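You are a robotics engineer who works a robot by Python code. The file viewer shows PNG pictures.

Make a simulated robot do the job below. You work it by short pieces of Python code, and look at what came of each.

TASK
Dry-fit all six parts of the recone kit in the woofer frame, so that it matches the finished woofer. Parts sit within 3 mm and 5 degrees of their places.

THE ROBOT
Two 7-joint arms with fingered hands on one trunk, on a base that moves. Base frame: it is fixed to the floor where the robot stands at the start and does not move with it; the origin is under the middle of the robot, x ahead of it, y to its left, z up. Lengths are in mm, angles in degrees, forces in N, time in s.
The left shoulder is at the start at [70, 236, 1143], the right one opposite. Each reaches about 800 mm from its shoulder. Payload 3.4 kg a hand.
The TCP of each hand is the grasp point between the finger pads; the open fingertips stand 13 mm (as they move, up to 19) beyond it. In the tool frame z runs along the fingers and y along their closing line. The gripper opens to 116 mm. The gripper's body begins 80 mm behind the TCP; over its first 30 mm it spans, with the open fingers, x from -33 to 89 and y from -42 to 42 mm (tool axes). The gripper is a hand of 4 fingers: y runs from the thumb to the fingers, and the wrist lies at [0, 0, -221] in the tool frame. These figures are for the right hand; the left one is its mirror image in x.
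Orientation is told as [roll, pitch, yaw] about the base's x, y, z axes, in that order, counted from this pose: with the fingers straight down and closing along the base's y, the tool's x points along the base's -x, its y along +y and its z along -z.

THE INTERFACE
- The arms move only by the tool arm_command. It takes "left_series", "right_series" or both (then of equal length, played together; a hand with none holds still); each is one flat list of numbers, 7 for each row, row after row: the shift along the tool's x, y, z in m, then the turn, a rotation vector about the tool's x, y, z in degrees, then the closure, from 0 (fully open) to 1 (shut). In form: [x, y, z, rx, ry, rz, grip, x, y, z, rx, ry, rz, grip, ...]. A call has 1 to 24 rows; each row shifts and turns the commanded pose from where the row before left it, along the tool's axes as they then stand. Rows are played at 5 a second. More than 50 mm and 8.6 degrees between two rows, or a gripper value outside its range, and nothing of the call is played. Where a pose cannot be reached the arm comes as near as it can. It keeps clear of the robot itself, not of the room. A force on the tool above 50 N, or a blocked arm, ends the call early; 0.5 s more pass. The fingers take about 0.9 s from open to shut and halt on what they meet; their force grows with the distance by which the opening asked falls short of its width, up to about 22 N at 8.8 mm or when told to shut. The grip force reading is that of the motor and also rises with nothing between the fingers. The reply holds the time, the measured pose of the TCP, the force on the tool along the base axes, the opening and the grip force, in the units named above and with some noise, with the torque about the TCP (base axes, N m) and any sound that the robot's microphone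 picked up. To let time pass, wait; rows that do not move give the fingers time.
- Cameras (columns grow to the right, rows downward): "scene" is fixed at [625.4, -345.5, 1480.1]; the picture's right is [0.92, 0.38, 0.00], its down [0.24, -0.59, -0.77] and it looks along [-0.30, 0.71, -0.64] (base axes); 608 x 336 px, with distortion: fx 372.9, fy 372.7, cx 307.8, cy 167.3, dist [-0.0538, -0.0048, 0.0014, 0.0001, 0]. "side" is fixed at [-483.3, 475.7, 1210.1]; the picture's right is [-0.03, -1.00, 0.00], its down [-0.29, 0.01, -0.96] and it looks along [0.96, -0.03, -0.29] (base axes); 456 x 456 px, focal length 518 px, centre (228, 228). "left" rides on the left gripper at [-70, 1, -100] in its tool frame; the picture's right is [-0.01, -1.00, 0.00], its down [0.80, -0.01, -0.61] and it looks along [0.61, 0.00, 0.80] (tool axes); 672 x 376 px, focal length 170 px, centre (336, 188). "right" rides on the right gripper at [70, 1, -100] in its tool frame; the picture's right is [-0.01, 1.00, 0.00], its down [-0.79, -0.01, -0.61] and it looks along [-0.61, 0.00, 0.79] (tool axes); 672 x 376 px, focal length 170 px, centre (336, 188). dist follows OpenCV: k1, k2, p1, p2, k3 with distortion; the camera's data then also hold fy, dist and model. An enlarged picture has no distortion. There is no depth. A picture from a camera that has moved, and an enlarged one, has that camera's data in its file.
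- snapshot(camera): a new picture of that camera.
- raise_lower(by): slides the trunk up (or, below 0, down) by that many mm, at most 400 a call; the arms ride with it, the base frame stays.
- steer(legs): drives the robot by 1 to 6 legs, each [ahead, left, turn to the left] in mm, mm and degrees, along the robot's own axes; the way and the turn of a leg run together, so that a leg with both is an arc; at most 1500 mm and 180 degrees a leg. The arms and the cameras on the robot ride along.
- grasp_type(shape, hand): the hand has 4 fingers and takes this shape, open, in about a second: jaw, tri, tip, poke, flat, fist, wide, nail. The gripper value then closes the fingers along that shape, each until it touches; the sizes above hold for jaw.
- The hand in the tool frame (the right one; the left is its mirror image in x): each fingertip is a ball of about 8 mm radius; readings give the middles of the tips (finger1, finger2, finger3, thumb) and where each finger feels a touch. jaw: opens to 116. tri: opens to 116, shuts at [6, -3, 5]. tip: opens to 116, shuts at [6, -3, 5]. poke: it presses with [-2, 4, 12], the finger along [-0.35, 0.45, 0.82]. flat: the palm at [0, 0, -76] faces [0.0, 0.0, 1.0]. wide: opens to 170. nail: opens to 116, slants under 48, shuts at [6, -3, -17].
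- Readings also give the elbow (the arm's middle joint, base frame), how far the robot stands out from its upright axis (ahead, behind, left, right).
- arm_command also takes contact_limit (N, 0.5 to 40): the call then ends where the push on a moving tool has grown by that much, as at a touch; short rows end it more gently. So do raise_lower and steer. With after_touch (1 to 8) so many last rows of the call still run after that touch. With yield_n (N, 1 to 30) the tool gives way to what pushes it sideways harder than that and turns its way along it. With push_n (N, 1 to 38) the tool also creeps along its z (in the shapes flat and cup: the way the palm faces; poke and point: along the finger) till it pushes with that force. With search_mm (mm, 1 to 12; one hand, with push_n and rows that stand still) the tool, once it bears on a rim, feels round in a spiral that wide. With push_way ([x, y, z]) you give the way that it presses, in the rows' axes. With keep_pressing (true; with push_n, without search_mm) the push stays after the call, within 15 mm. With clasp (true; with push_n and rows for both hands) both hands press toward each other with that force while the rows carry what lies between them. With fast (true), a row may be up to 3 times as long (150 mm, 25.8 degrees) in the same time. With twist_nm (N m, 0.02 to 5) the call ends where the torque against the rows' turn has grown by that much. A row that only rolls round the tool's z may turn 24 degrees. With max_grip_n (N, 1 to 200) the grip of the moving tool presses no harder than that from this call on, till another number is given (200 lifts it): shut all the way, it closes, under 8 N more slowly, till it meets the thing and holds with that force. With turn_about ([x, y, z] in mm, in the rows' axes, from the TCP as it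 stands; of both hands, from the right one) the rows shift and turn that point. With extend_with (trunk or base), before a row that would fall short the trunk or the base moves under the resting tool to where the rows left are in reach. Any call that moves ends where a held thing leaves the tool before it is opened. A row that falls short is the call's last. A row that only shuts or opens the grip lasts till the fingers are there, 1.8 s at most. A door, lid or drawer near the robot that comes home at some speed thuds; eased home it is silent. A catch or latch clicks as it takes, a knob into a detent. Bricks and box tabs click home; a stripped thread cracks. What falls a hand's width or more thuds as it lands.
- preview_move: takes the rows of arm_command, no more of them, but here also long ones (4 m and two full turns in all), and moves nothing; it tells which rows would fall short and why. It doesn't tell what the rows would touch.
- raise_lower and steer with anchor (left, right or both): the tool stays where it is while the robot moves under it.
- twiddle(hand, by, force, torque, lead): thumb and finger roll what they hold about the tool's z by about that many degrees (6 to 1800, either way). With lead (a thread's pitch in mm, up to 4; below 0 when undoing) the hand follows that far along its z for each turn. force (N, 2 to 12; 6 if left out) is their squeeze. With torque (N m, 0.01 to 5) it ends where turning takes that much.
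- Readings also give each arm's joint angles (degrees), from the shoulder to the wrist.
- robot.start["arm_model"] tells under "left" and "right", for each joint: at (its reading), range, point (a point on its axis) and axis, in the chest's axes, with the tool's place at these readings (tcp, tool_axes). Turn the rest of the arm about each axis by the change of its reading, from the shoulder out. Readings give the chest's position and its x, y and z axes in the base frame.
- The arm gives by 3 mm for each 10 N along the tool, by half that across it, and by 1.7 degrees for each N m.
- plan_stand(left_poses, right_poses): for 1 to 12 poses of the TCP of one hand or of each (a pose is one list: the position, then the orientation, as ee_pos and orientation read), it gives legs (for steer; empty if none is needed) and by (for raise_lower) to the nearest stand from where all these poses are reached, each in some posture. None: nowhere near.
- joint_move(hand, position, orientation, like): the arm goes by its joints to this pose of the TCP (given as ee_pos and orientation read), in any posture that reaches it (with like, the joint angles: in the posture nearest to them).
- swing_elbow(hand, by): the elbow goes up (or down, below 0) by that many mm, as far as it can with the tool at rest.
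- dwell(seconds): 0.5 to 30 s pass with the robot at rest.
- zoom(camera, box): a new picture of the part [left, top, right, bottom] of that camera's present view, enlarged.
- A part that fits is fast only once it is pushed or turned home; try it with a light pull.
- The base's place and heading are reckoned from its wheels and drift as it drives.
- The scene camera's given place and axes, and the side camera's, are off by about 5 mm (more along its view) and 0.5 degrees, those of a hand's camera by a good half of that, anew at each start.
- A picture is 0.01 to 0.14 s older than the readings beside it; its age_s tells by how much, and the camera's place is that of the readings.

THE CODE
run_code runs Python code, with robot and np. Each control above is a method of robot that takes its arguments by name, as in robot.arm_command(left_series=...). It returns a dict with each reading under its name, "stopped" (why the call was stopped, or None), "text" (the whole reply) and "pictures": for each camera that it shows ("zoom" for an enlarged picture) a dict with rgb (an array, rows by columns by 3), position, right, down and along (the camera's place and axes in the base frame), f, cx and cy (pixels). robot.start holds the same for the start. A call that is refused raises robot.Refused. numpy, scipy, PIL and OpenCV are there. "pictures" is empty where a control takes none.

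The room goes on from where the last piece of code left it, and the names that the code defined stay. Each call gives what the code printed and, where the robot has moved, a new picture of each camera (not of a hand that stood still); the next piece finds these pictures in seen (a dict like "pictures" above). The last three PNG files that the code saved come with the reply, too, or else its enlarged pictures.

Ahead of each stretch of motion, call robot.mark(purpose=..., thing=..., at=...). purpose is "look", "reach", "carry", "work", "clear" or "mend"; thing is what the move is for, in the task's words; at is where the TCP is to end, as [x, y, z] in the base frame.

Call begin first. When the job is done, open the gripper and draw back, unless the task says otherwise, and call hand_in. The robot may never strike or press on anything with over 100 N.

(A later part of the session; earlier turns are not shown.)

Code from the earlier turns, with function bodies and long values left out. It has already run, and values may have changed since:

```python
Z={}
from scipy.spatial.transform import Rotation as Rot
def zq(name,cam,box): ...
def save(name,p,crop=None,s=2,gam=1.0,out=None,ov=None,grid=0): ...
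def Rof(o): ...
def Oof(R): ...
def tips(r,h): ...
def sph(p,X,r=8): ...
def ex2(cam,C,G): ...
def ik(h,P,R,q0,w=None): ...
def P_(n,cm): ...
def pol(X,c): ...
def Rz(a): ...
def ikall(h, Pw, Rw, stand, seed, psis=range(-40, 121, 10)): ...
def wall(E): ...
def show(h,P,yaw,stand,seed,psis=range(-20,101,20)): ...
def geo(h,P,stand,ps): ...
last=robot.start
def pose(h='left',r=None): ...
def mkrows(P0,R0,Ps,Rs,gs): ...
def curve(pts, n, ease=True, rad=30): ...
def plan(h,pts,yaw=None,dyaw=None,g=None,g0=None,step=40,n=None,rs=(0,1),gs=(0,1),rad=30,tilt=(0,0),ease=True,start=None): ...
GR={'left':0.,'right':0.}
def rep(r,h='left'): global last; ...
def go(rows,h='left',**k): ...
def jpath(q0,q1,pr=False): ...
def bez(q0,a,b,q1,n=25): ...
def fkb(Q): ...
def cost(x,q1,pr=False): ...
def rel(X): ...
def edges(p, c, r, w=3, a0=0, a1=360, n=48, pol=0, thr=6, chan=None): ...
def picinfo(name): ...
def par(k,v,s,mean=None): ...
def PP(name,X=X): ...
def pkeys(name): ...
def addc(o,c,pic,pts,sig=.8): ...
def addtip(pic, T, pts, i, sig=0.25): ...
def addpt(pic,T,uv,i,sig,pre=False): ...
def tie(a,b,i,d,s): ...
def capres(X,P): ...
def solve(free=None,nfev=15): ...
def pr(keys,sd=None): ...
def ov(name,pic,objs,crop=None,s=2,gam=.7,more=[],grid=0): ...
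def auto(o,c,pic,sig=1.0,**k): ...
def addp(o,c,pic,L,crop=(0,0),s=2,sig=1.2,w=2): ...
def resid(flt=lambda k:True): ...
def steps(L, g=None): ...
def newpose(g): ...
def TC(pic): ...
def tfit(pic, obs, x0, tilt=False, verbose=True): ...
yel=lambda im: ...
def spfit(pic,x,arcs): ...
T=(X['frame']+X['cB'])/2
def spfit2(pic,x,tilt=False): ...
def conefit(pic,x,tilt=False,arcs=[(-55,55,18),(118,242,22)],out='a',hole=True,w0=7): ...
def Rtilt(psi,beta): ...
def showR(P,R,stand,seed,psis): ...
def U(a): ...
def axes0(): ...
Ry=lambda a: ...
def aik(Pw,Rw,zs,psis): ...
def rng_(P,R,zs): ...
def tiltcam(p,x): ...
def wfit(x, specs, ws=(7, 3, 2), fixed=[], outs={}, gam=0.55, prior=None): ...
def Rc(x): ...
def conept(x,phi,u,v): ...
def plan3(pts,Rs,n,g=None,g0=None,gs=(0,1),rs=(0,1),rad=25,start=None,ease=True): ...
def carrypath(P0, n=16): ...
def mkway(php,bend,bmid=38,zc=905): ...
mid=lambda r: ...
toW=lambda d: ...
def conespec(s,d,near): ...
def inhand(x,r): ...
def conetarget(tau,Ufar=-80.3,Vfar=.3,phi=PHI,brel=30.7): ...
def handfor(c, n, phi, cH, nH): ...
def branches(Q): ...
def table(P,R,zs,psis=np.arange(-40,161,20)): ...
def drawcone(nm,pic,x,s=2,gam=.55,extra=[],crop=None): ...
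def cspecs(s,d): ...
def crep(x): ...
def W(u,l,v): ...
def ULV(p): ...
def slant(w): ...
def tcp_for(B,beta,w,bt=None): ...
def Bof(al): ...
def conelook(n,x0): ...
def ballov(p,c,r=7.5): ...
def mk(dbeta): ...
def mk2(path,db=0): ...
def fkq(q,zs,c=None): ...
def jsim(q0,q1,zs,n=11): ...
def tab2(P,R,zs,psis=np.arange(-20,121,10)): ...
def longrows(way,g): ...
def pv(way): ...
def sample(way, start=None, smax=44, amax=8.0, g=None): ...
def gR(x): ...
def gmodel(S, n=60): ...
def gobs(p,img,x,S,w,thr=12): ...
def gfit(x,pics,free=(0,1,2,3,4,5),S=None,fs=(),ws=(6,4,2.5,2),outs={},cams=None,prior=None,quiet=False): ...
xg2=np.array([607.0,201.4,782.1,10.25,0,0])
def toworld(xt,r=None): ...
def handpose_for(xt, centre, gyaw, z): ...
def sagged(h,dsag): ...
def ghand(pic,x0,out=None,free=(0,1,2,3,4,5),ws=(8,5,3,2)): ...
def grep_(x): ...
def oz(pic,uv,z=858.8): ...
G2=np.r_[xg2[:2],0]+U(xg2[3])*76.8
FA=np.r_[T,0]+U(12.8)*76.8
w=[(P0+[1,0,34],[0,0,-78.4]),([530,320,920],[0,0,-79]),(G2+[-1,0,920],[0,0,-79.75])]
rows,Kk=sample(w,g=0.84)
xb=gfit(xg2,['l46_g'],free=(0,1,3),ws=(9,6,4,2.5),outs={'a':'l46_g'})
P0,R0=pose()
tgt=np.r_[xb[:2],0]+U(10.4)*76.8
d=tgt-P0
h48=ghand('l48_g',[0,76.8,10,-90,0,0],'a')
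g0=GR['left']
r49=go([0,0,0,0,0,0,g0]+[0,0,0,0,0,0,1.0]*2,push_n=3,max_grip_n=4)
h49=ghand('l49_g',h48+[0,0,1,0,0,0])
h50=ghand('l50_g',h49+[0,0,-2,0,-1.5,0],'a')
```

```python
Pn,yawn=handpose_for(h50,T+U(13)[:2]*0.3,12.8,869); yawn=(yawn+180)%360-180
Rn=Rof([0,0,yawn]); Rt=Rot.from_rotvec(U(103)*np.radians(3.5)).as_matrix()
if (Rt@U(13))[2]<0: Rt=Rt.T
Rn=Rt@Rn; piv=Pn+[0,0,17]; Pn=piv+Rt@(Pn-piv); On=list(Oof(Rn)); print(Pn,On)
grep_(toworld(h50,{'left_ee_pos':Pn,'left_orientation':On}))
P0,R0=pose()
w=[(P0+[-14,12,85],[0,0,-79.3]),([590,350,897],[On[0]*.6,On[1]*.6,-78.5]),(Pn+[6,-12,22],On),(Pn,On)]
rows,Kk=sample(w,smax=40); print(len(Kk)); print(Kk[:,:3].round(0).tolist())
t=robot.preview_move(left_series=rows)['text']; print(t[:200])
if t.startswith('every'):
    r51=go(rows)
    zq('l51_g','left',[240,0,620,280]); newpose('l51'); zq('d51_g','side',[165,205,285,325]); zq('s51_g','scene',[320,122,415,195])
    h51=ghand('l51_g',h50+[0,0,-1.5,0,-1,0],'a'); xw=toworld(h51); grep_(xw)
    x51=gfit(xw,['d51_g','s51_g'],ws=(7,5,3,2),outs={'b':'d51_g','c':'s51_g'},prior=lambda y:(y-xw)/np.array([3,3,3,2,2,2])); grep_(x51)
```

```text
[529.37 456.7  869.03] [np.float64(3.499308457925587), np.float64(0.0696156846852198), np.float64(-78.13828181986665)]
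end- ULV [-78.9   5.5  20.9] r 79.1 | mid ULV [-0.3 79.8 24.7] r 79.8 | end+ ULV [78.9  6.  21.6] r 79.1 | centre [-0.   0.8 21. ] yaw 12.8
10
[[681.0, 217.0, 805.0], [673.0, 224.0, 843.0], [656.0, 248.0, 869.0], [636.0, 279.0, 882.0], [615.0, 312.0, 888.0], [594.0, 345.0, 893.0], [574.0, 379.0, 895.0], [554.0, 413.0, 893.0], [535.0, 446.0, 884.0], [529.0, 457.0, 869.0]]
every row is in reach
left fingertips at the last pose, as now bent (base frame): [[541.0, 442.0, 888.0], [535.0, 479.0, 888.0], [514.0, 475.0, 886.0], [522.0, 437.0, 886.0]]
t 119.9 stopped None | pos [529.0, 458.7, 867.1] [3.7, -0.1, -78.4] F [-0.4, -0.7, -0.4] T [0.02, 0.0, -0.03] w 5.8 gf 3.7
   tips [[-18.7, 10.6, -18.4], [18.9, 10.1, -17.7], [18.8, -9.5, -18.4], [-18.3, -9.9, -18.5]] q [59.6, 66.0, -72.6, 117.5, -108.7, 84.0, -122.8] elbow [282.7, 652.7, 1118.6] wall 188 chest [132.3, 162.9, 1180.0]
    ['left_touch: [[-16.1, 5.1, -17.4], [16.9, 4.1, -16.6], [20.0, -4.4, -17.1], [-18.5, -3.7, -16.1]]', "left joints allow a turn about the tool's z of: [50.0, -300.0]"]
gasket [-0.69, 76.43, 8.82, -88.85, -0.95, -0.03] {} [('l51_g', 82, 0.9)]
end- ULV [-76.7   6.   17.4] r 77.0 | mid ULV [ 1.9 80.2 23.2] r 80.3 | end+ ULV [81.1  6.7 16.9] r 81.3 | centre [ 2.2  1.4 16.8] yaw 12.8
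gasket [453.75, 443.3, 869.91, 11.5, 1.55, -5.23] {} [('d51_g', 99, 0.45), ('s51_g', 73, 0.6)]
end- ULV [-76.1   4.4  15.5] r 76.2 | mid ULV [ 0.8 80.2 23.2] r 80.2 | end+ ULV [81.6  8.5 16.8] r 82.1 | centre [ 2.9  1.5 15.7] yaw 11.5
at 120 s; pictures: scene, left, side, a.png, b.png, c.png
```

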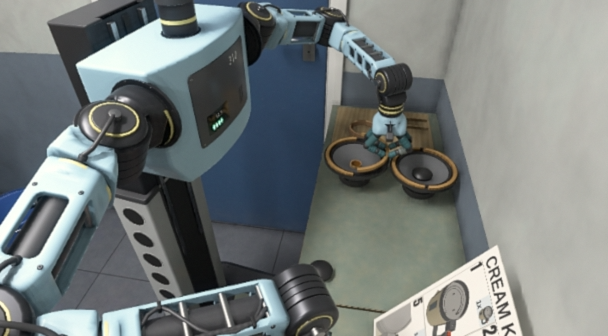

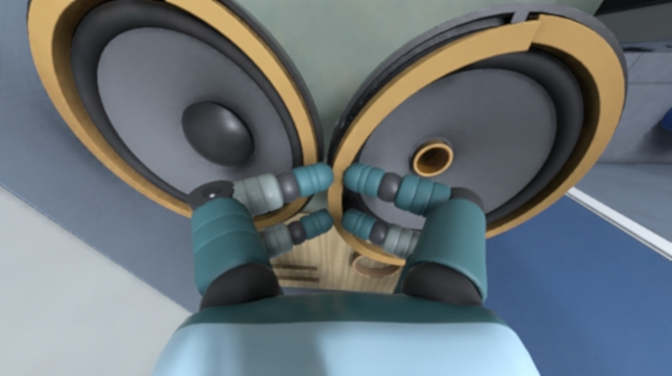

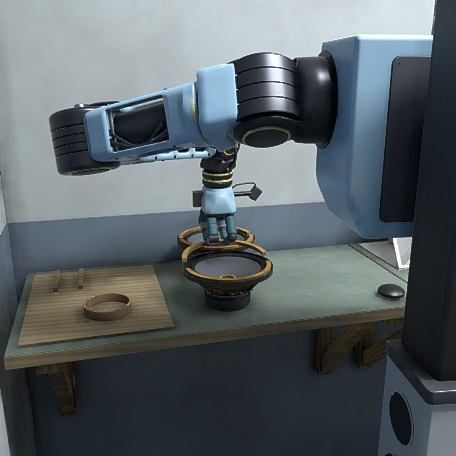

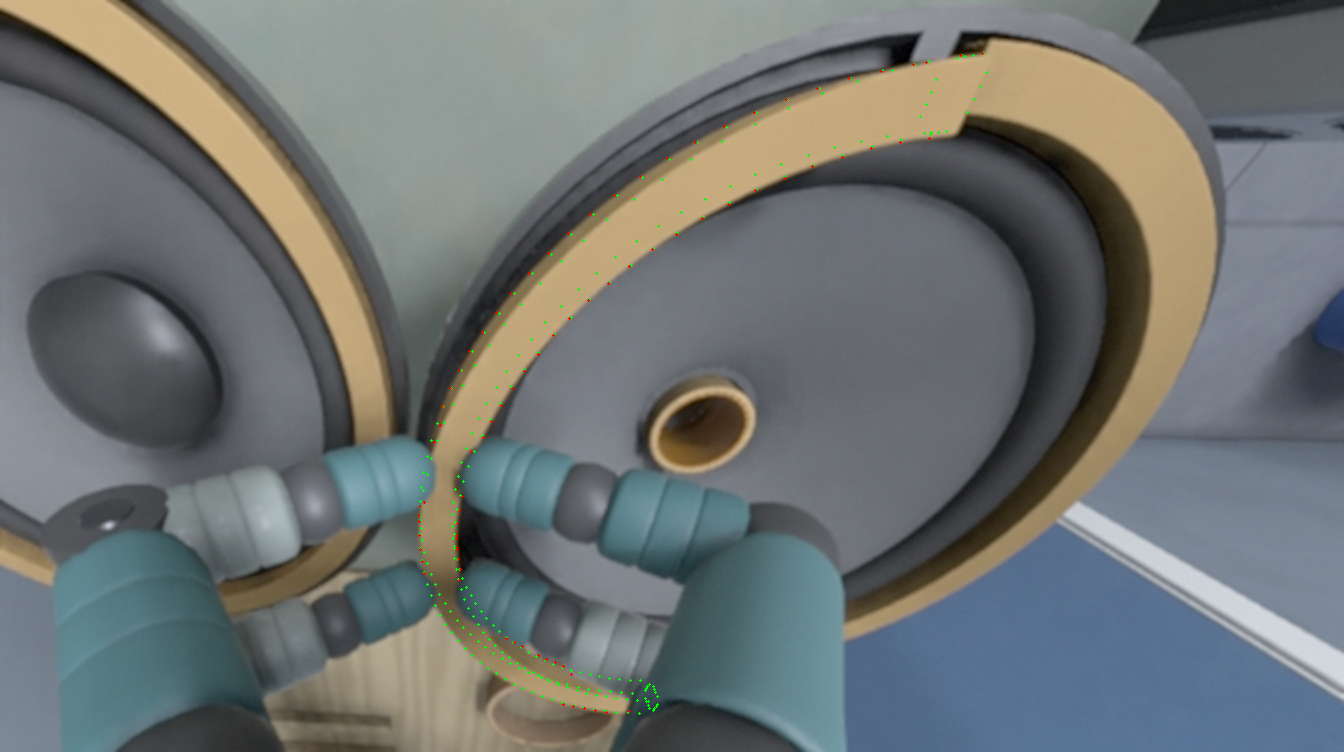

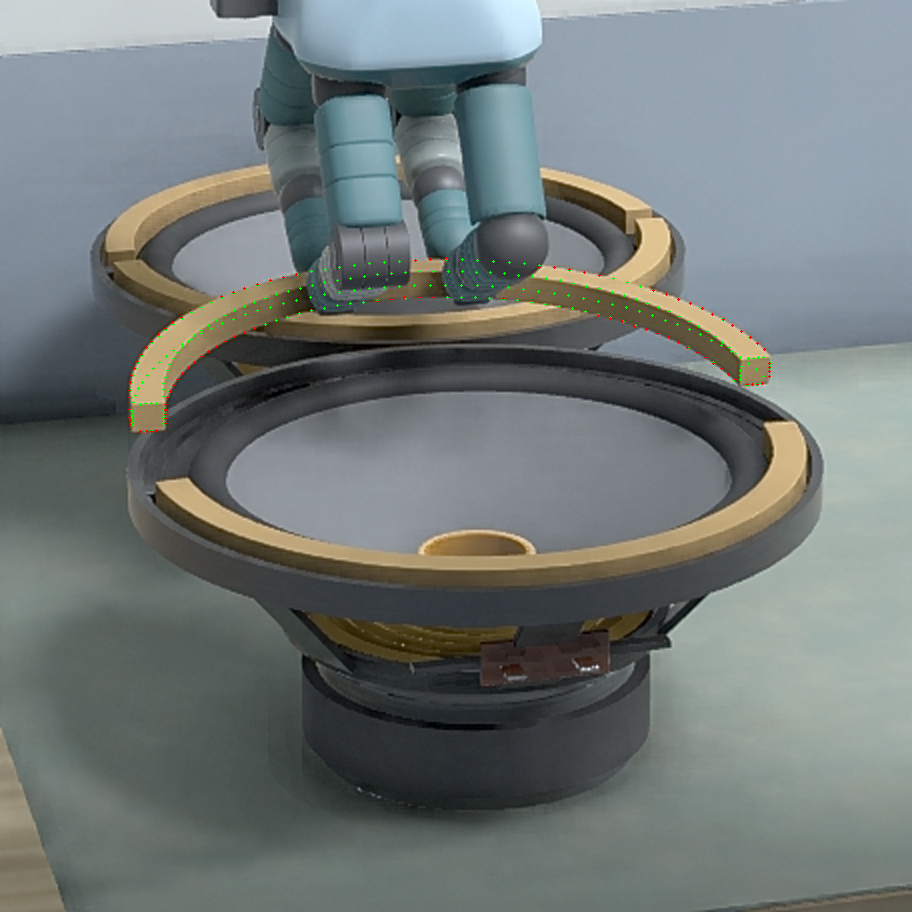

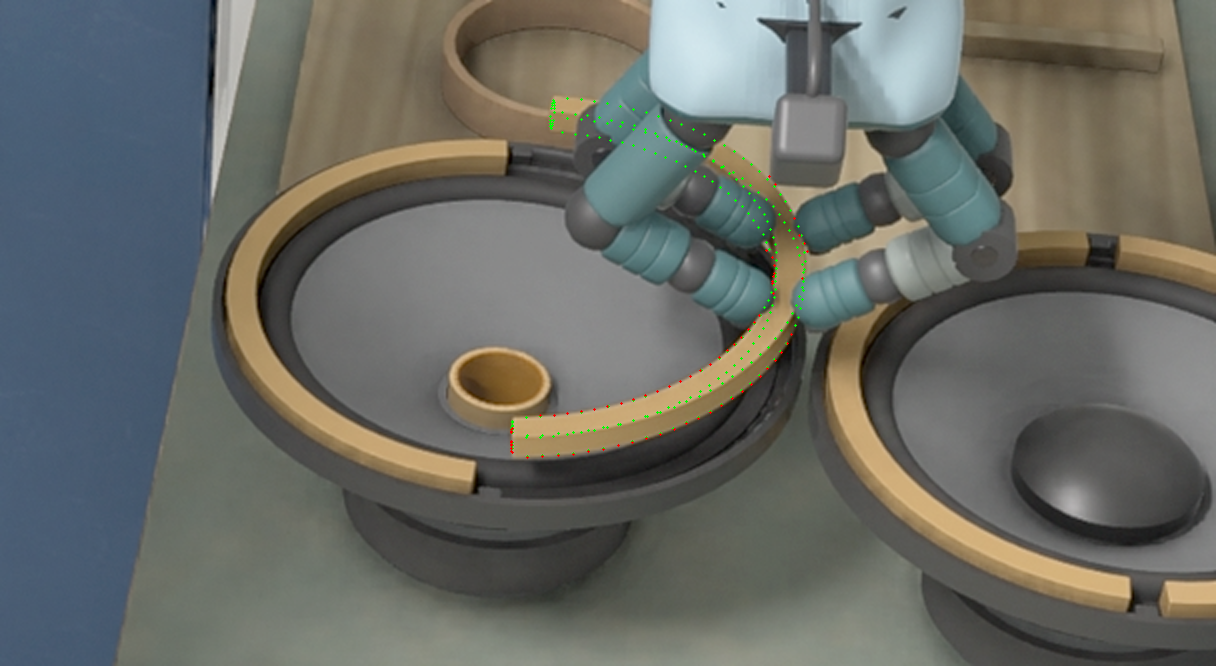

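```python
def gcorrect(x,dv,n,want=(-0.3,79.0,12.8),frac=None):
    P0,R0=pose(); Rg=gR(x); mid=x[:3]+Rg@[79.05,0,0]; dy=want[2]-x[3]
    cen=mid+Rz(dy)@(x[:3]-mid); d=W(want[0]-ULV(cen)[0],want[1]-ULV(mid)[1],0); print('turn',round(dy,2),'shift U,L',ULV(d+np.r_[T,854.2]).round(2))
    fr=frac or [min(1,(i+1)/max(1,n-1)) for i in range(n)]
    Ps=[mid+Rz(dy*f)@(P0-mid)+d*f+[0,0,dv*(i+1)/n] for i,f in enumerate(fr)]
    return mkrows(P0,R0,Ps,[Rz(dy*f)@R0 for f in fr],[GR['left']]*n),np.r_[cen+d+[0,0,dv],want[2],x[4:]]
rows,x0=gcorrect(x51,-9.5,3)
r52=go(rows)
zq('l52_g','left',[240,0,620,280]); newpose('l52'); zq('d52_g','side',[165,205,285,325]); zq('s52_g','scene',[320,122,415,195])
x52=gfit(x0,['d52_g','s52_g'],ws=(6,4,3,2),outs={'b':'d52_g','c':'s52_g'},prior=lambda y:(y-x0)/np.array([3,3,3,2,2,2])); grep_(x52)
save('a',Z['l52_g'],None,2,.7)
```

```text
turn 1.3 shift U,L [-1.42 -1.15  0.  ]
t 120.8 stopped None | pos [528.6, 457.7, 858.5] [3.6, 0.0, -76.8] F [-0.7, 0.1, 0.0] T [0.0, 0.0, 0.0] w 5.8 gf 3.4
   tips [[-18.7, 10.6, -18.4], [18.9, 10.1, -17.7], [18.8, -9.5, -18.4], [-18.3, -9.9, -18.5]] q [58.7, 65.4, -73.1, 117.1, -109.8, 83.3, -120.8] elbow [279.8, 650.8, 1115.1] wall 189 chest [132.3, 162.9, 1180.0]
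    ['left_touch: [[-16.8, 5.1, -17.0], [17.2, 3.7, -17.5], [19.8, -3.6, -17.1], [-19.9, -3.9, -16.1]]', "left joints allow a turn about the tool's z of: [50.0, -310.0]"]
gasket [452.87, 439.55, 861.04, 13.36, 1.96, -5.26] {} [('d52_g', 96, 0.46), ('s52_g', 86, 0.59)]
end- ULV [-79.4   5.3   6.4] r 79.6 | mid ULV [-0.1 78.5 14.5] r 78.5 | end+ ULV [78.4  4.2  8.3] r 78.5 | centre [-0.5 -0.2  6.8] yaw 13.4
at 121 s; pictures: scene, left, side, b.png, c.png, a.png
```

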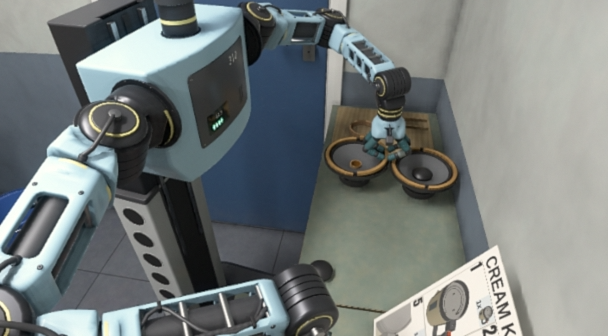

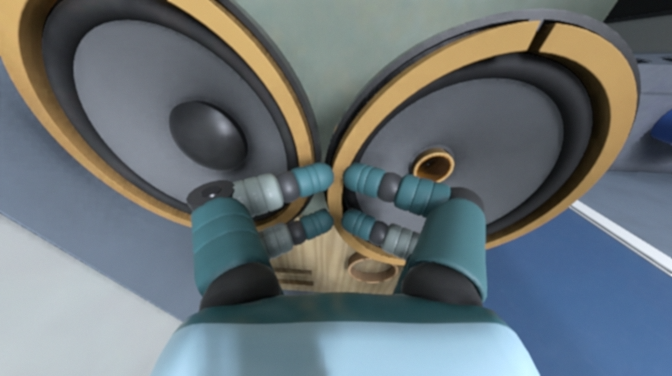

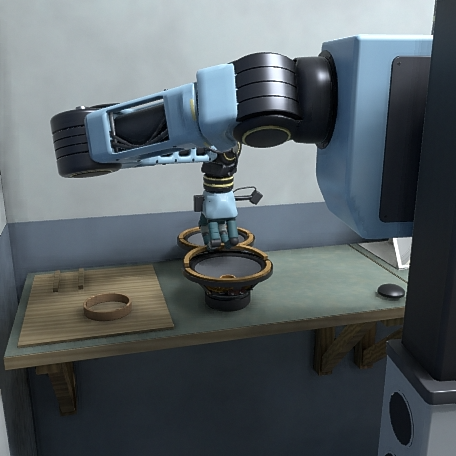

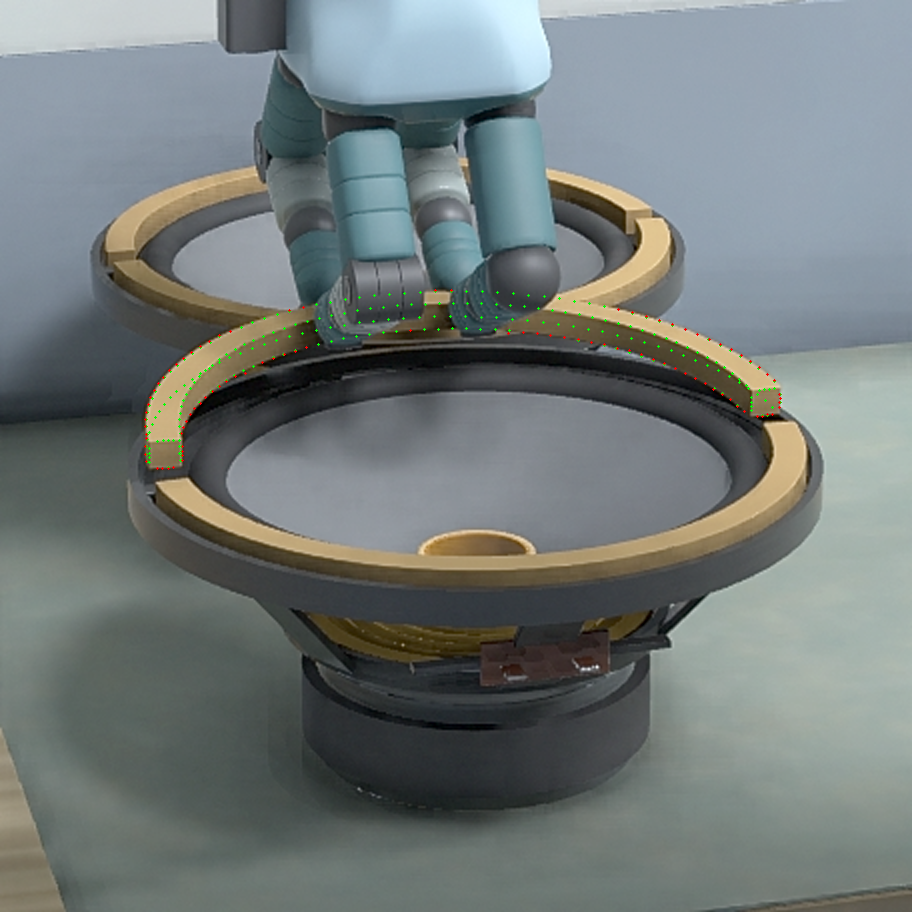

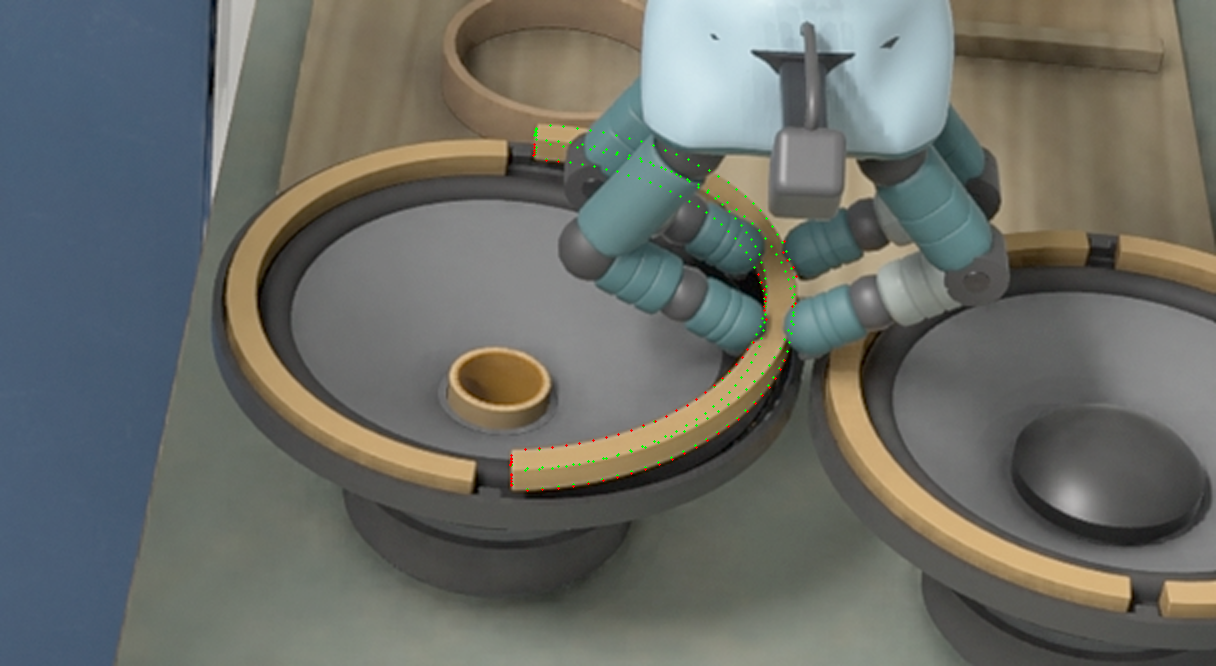

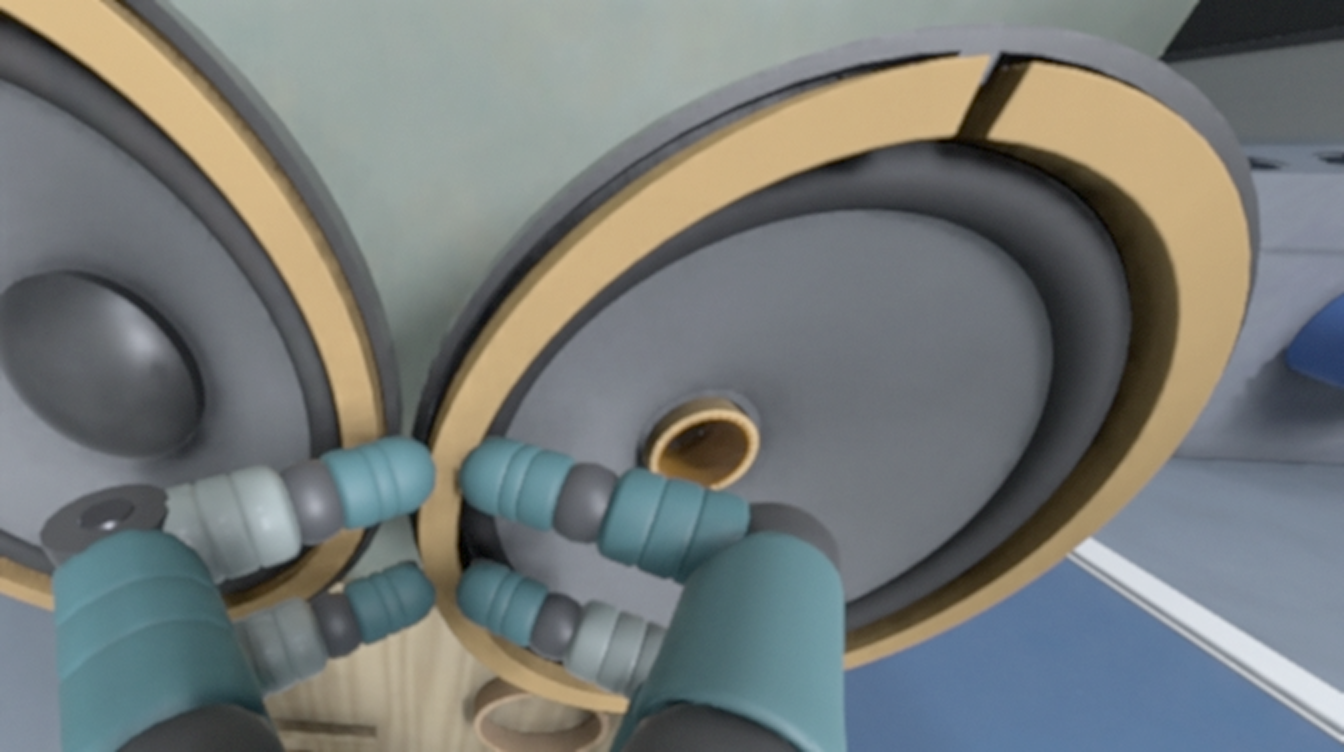

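```python
rows,x0=gcorrect(x52,-6.6,3,want=(-0.2,79.1,12.9),frac=[.8,1,1])
r53=go(rows,contact_limit=3)
zq('l53_g','left',[240,0,620,280]); newpose('l53'); zq('d53_g','side',[165,205,285,325]); zq('s53_g','scene',[320,122,415,195])
x53=gfit(x0,['d53_g','s53_g'],ws=(5,3,2,2),outs={'b':'d53_g','c':'s53_g'},prior=lambda y:(y-x0)/np.array([2,2,2,1,1,1])); grep_(x53)
save('a',Z['l53_g'],None,2,.7); print(ULV(tips(last,'left')))
```

```text
turn -0.46 shift U,L [-0.29  0.63  0.  ]
t 121.8 stopped None | pos [528.1, 455.4, 852.0] [3.7, 0.0, -77.4] F [0.2, 0.2, -0.3] T [0.03, 0.02, 0.0] w 5.8 gf 4.1
   tips [[-18.7, 10.6, -18.4], [18.9, 10.1, -17.7], [18.8, -9.5, -18.4], [-18.3, -9.9, -18.5]] q [58.2, 64.9, -73.6, 116.5, -110.5, 82.6, -121.3] elbow [284.2, 648.6, 1113.5] wall 192 chest [132.3, 162.9, 1180.0]
    ['left_touch: [[-16.9, 4.5, -16.7], [16.3, 4.3, -17.2], [20.2, -4.4, -16.7], [-18.2, -3.9, -16.3]]', "left joints allow a turn about the tool's z of: [50.0, -310.0]"]
gasket [453.21, 439.01, 855.52, 12.81, 1.8, -4.6] {} [('d53_g', 93, 0.41), ('s53_g', 90, 0.6)]
end- ULV [-80.    4.7   0.7] r 80.2 | mid ULV [-1.4 78.8  8. ] r 78.8 | end+ ULV [77.7  5.2  2.8] r 77.9 | centre [-1.1 -0.   1.3] yaw 12.8
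[[-20.79  85.92  16.85]
 [ 16.82  85.73  16.11]
 [ 16.85  66.12  15.55]
 [-20.24  65.46  15.62]]
at 122 s; pictures: scene, left, side, b.png, c.png, a.png
```

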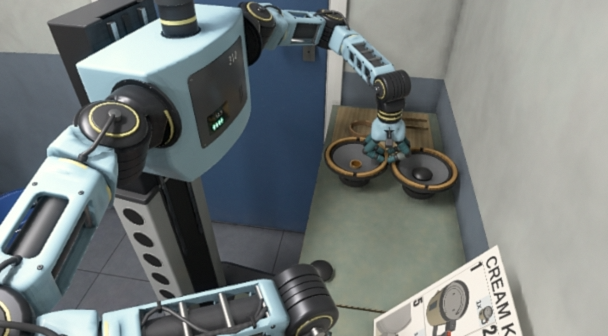

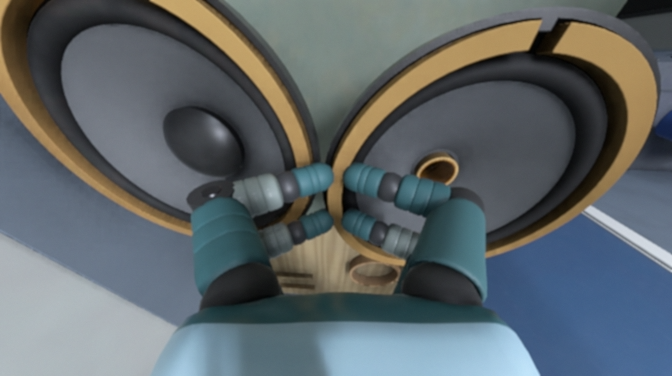

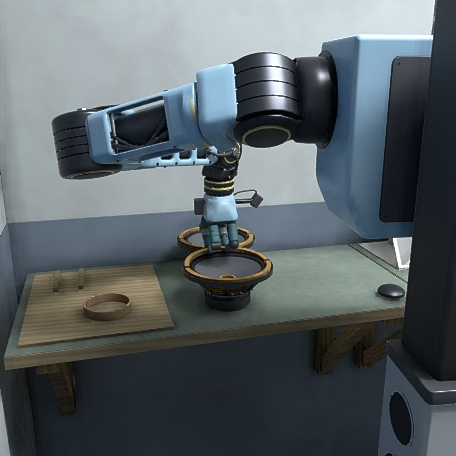

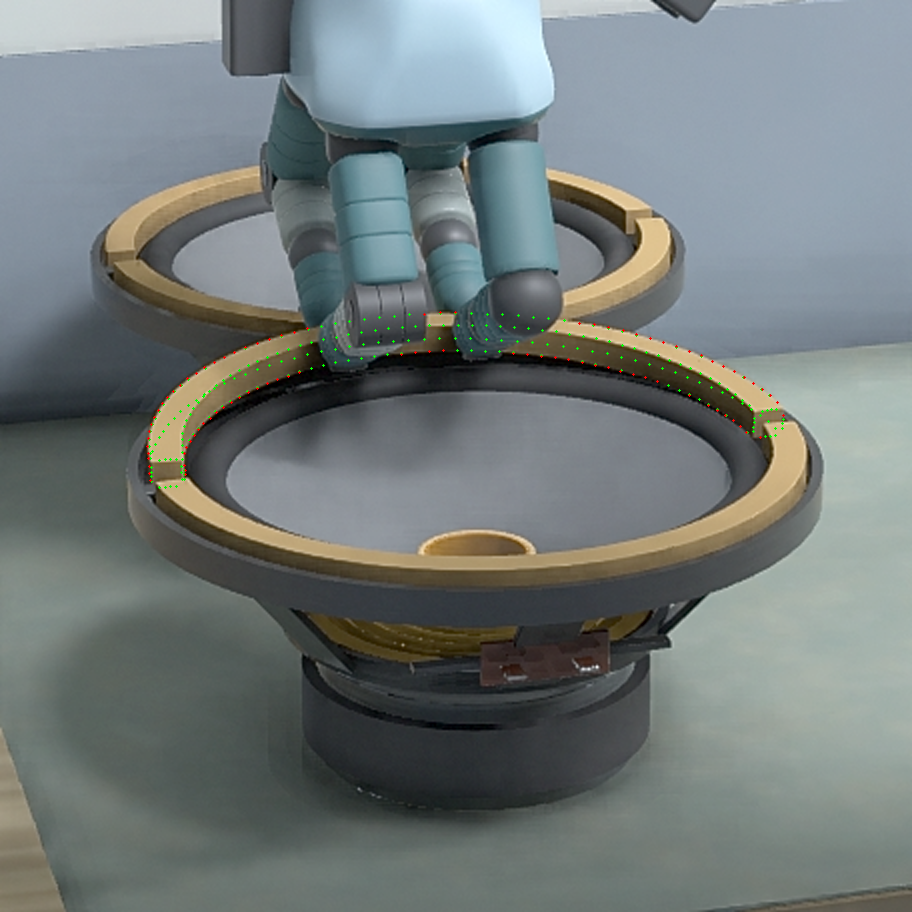

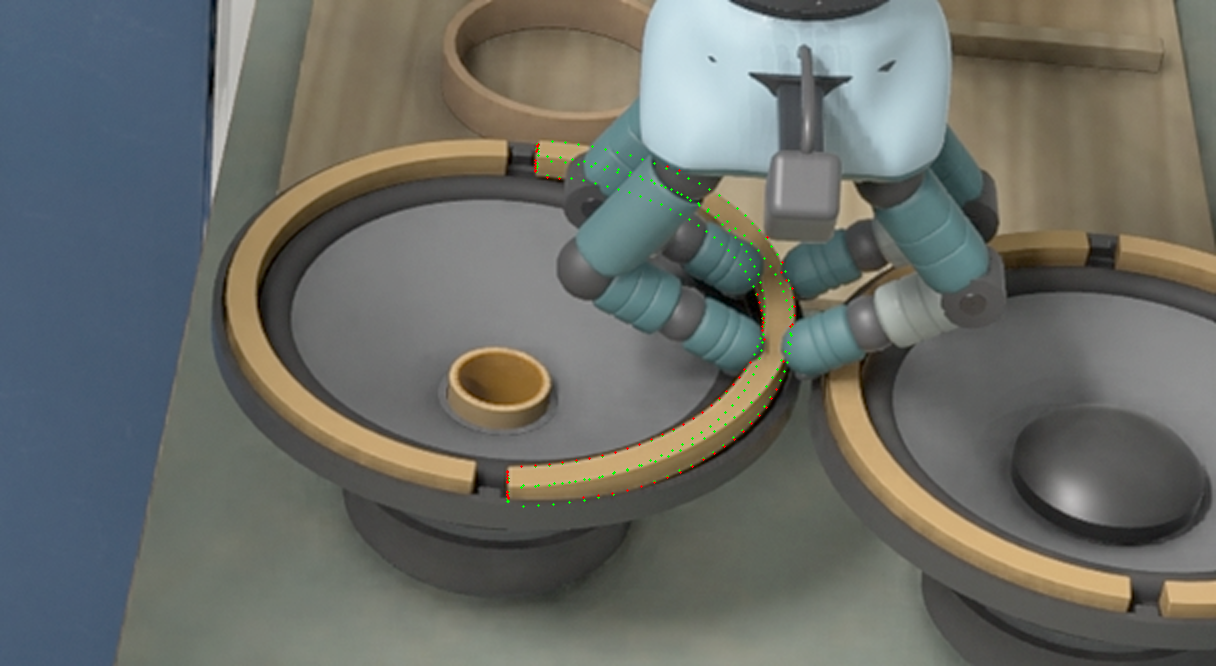

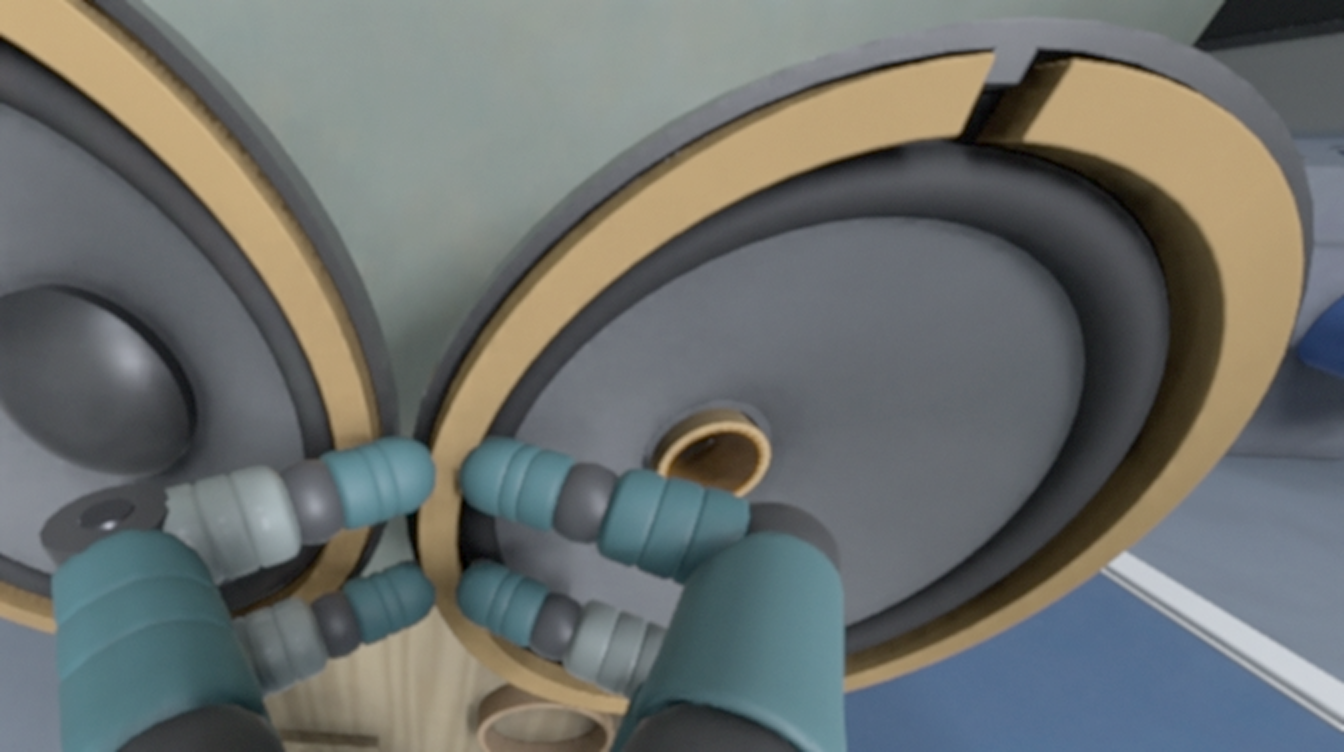

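```python
P0,R0=pose()
robot.mark(purpose='clear',thing='second gasket half',at=[float(v) for v in P0+[0,0,25]])
r54=go(steps([list(W(0.7,0,0)),[0,0,0]],g=[1.0,0.885]))
zq('l54_g','left',[240,0,660,280]); newpose('l54'); zq('d54_g','side',[165,205,285,325]); zq('s54_g','scene',[320,122,415,195])
save('a',Z['l54_g'],None,2,.7); save('b',Z['d54_g'],None,2,.7); save('c',Z['s54_g'],None,2,.7)
```

```text
t 123.0 stopped None | pos [528.8, 456.5, 852.5] [3.7, 0.0, -77.4] F [-0.1, -0.5, -0.7] T [0.01, 0.01, 0.01] w 13.6 gf 0.1
   tips [[-18.9, 14.6, -18.0], [18.8, 13.9, -17.1], [18.8, -14.3, -18.2], [-19.2, -14.8, -17.4]] q [58.1, 65.1, -73.5, 116.4, -110.5, 82.5, -121.5] elbow [280.5, 648.5, 1112.1] wall 191 chest [132.2, 162.9, 1180.0]
    ["left joints allow a turn about the tool's z of: [50.0, -310.0]"]
at 123 s; pictures: scene, left, side, a.png, b.png, c.png
```

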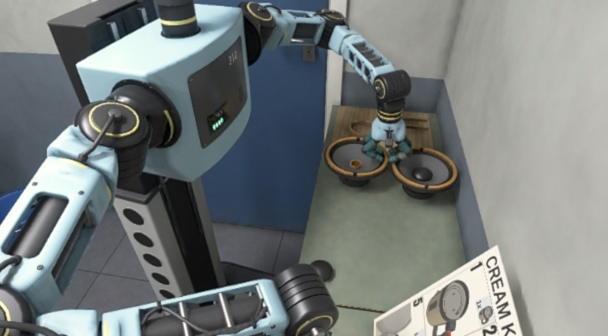

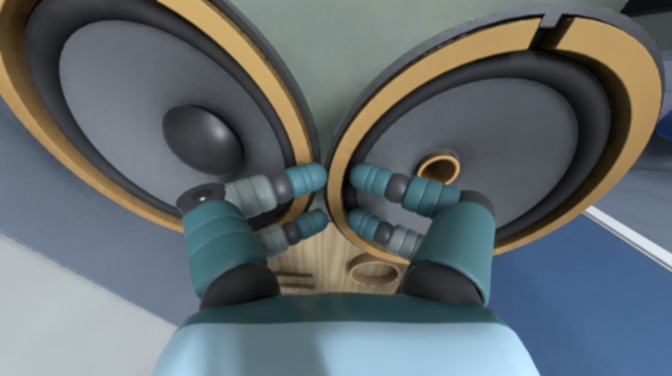

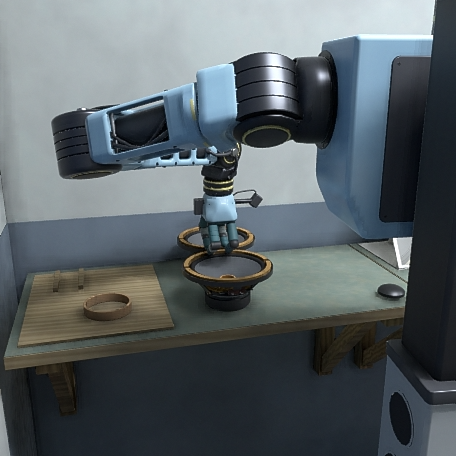

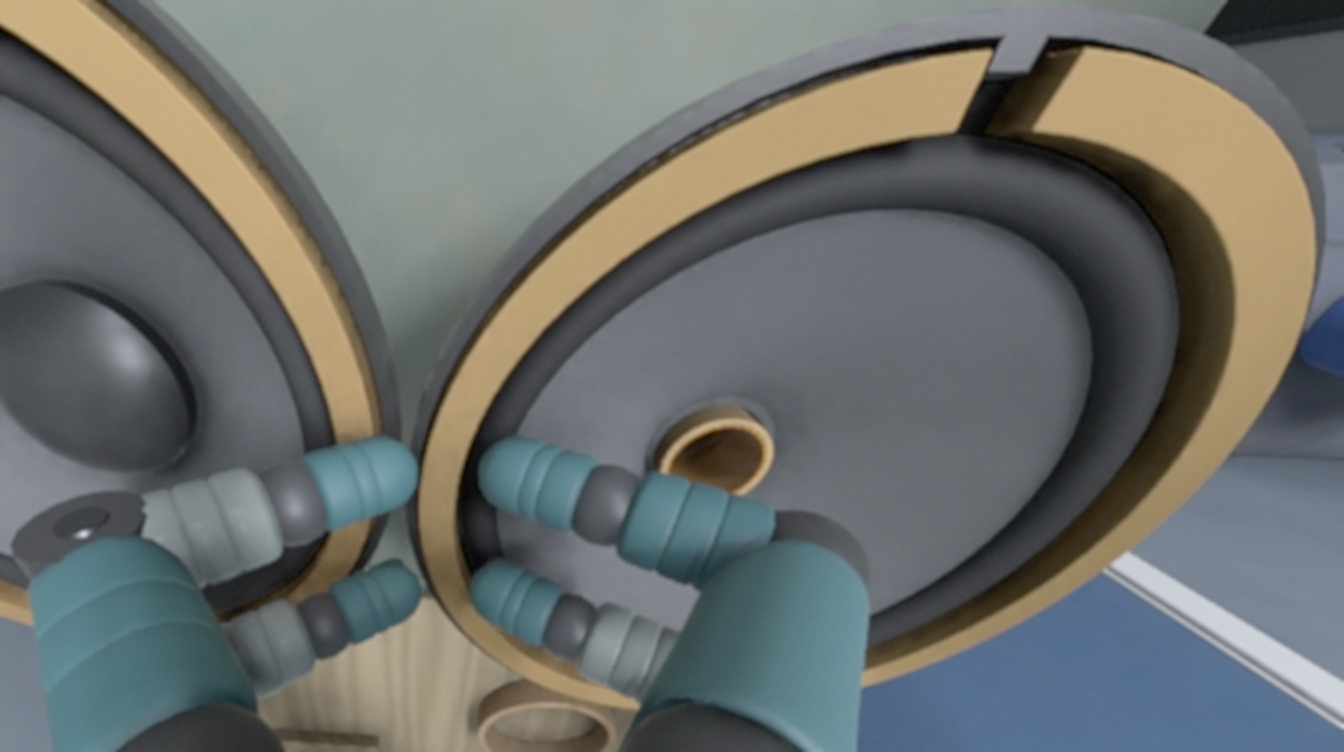

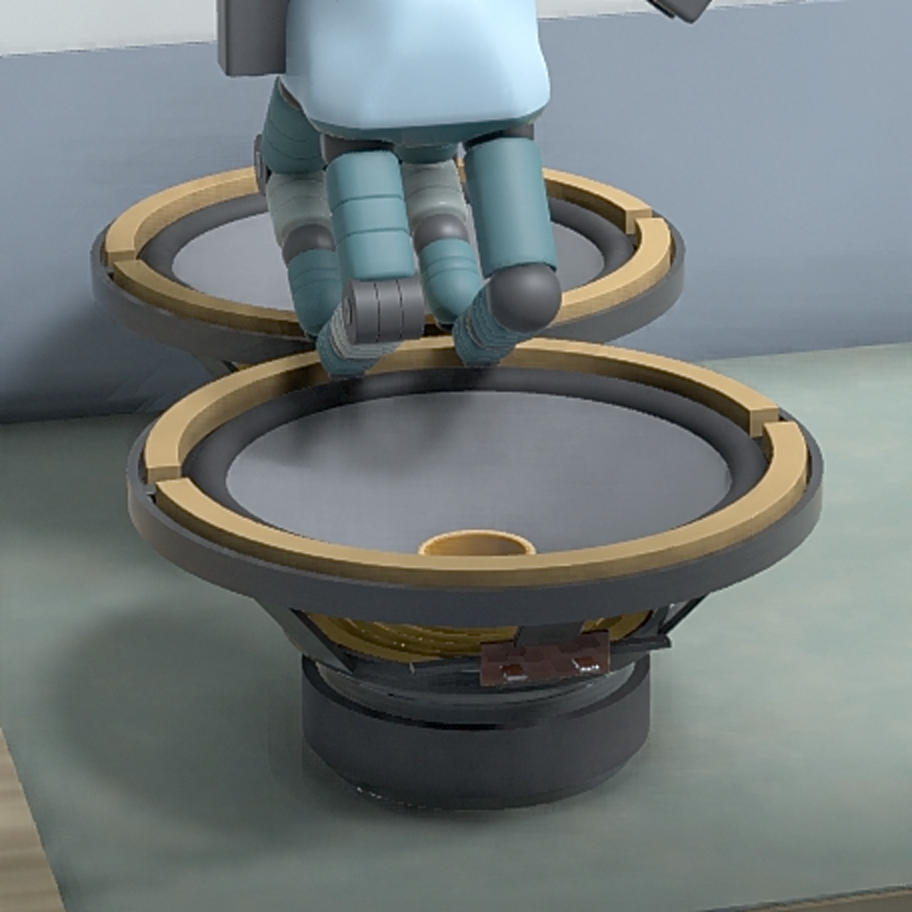

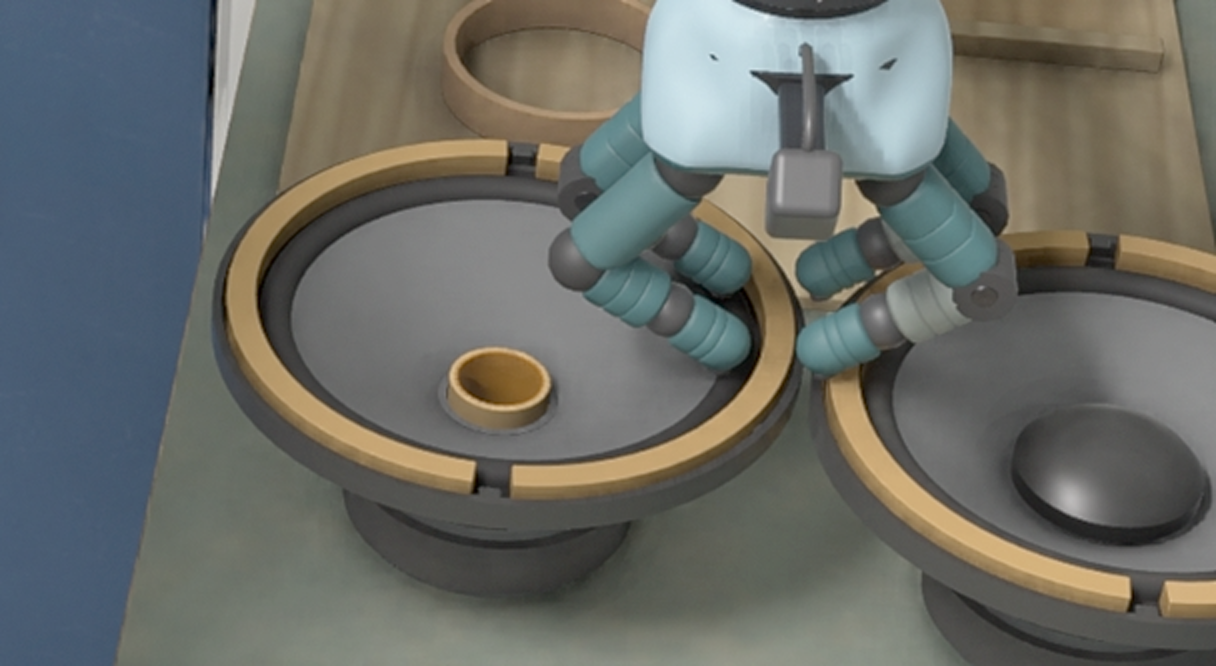

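```python
zq('d54_cap','side',[372,272,410,310]); zq('s54_cap','scene',[300,254,346,286]); zq('l54_fin','left',[150,90,260,190])
r=robot.zoom(camera='right',box=[545,35,672,140]); Z['r54_cap']=r['pictures']['zoom']
save('a',Z['d54_cap'],None,2,.5); save('b',Z['s54_cap'],None,2,.5); save('c',Z['r54_cap'],None,2,.5)
```

```text
at 123 s; pictures: a.png, b.png, c.png
```

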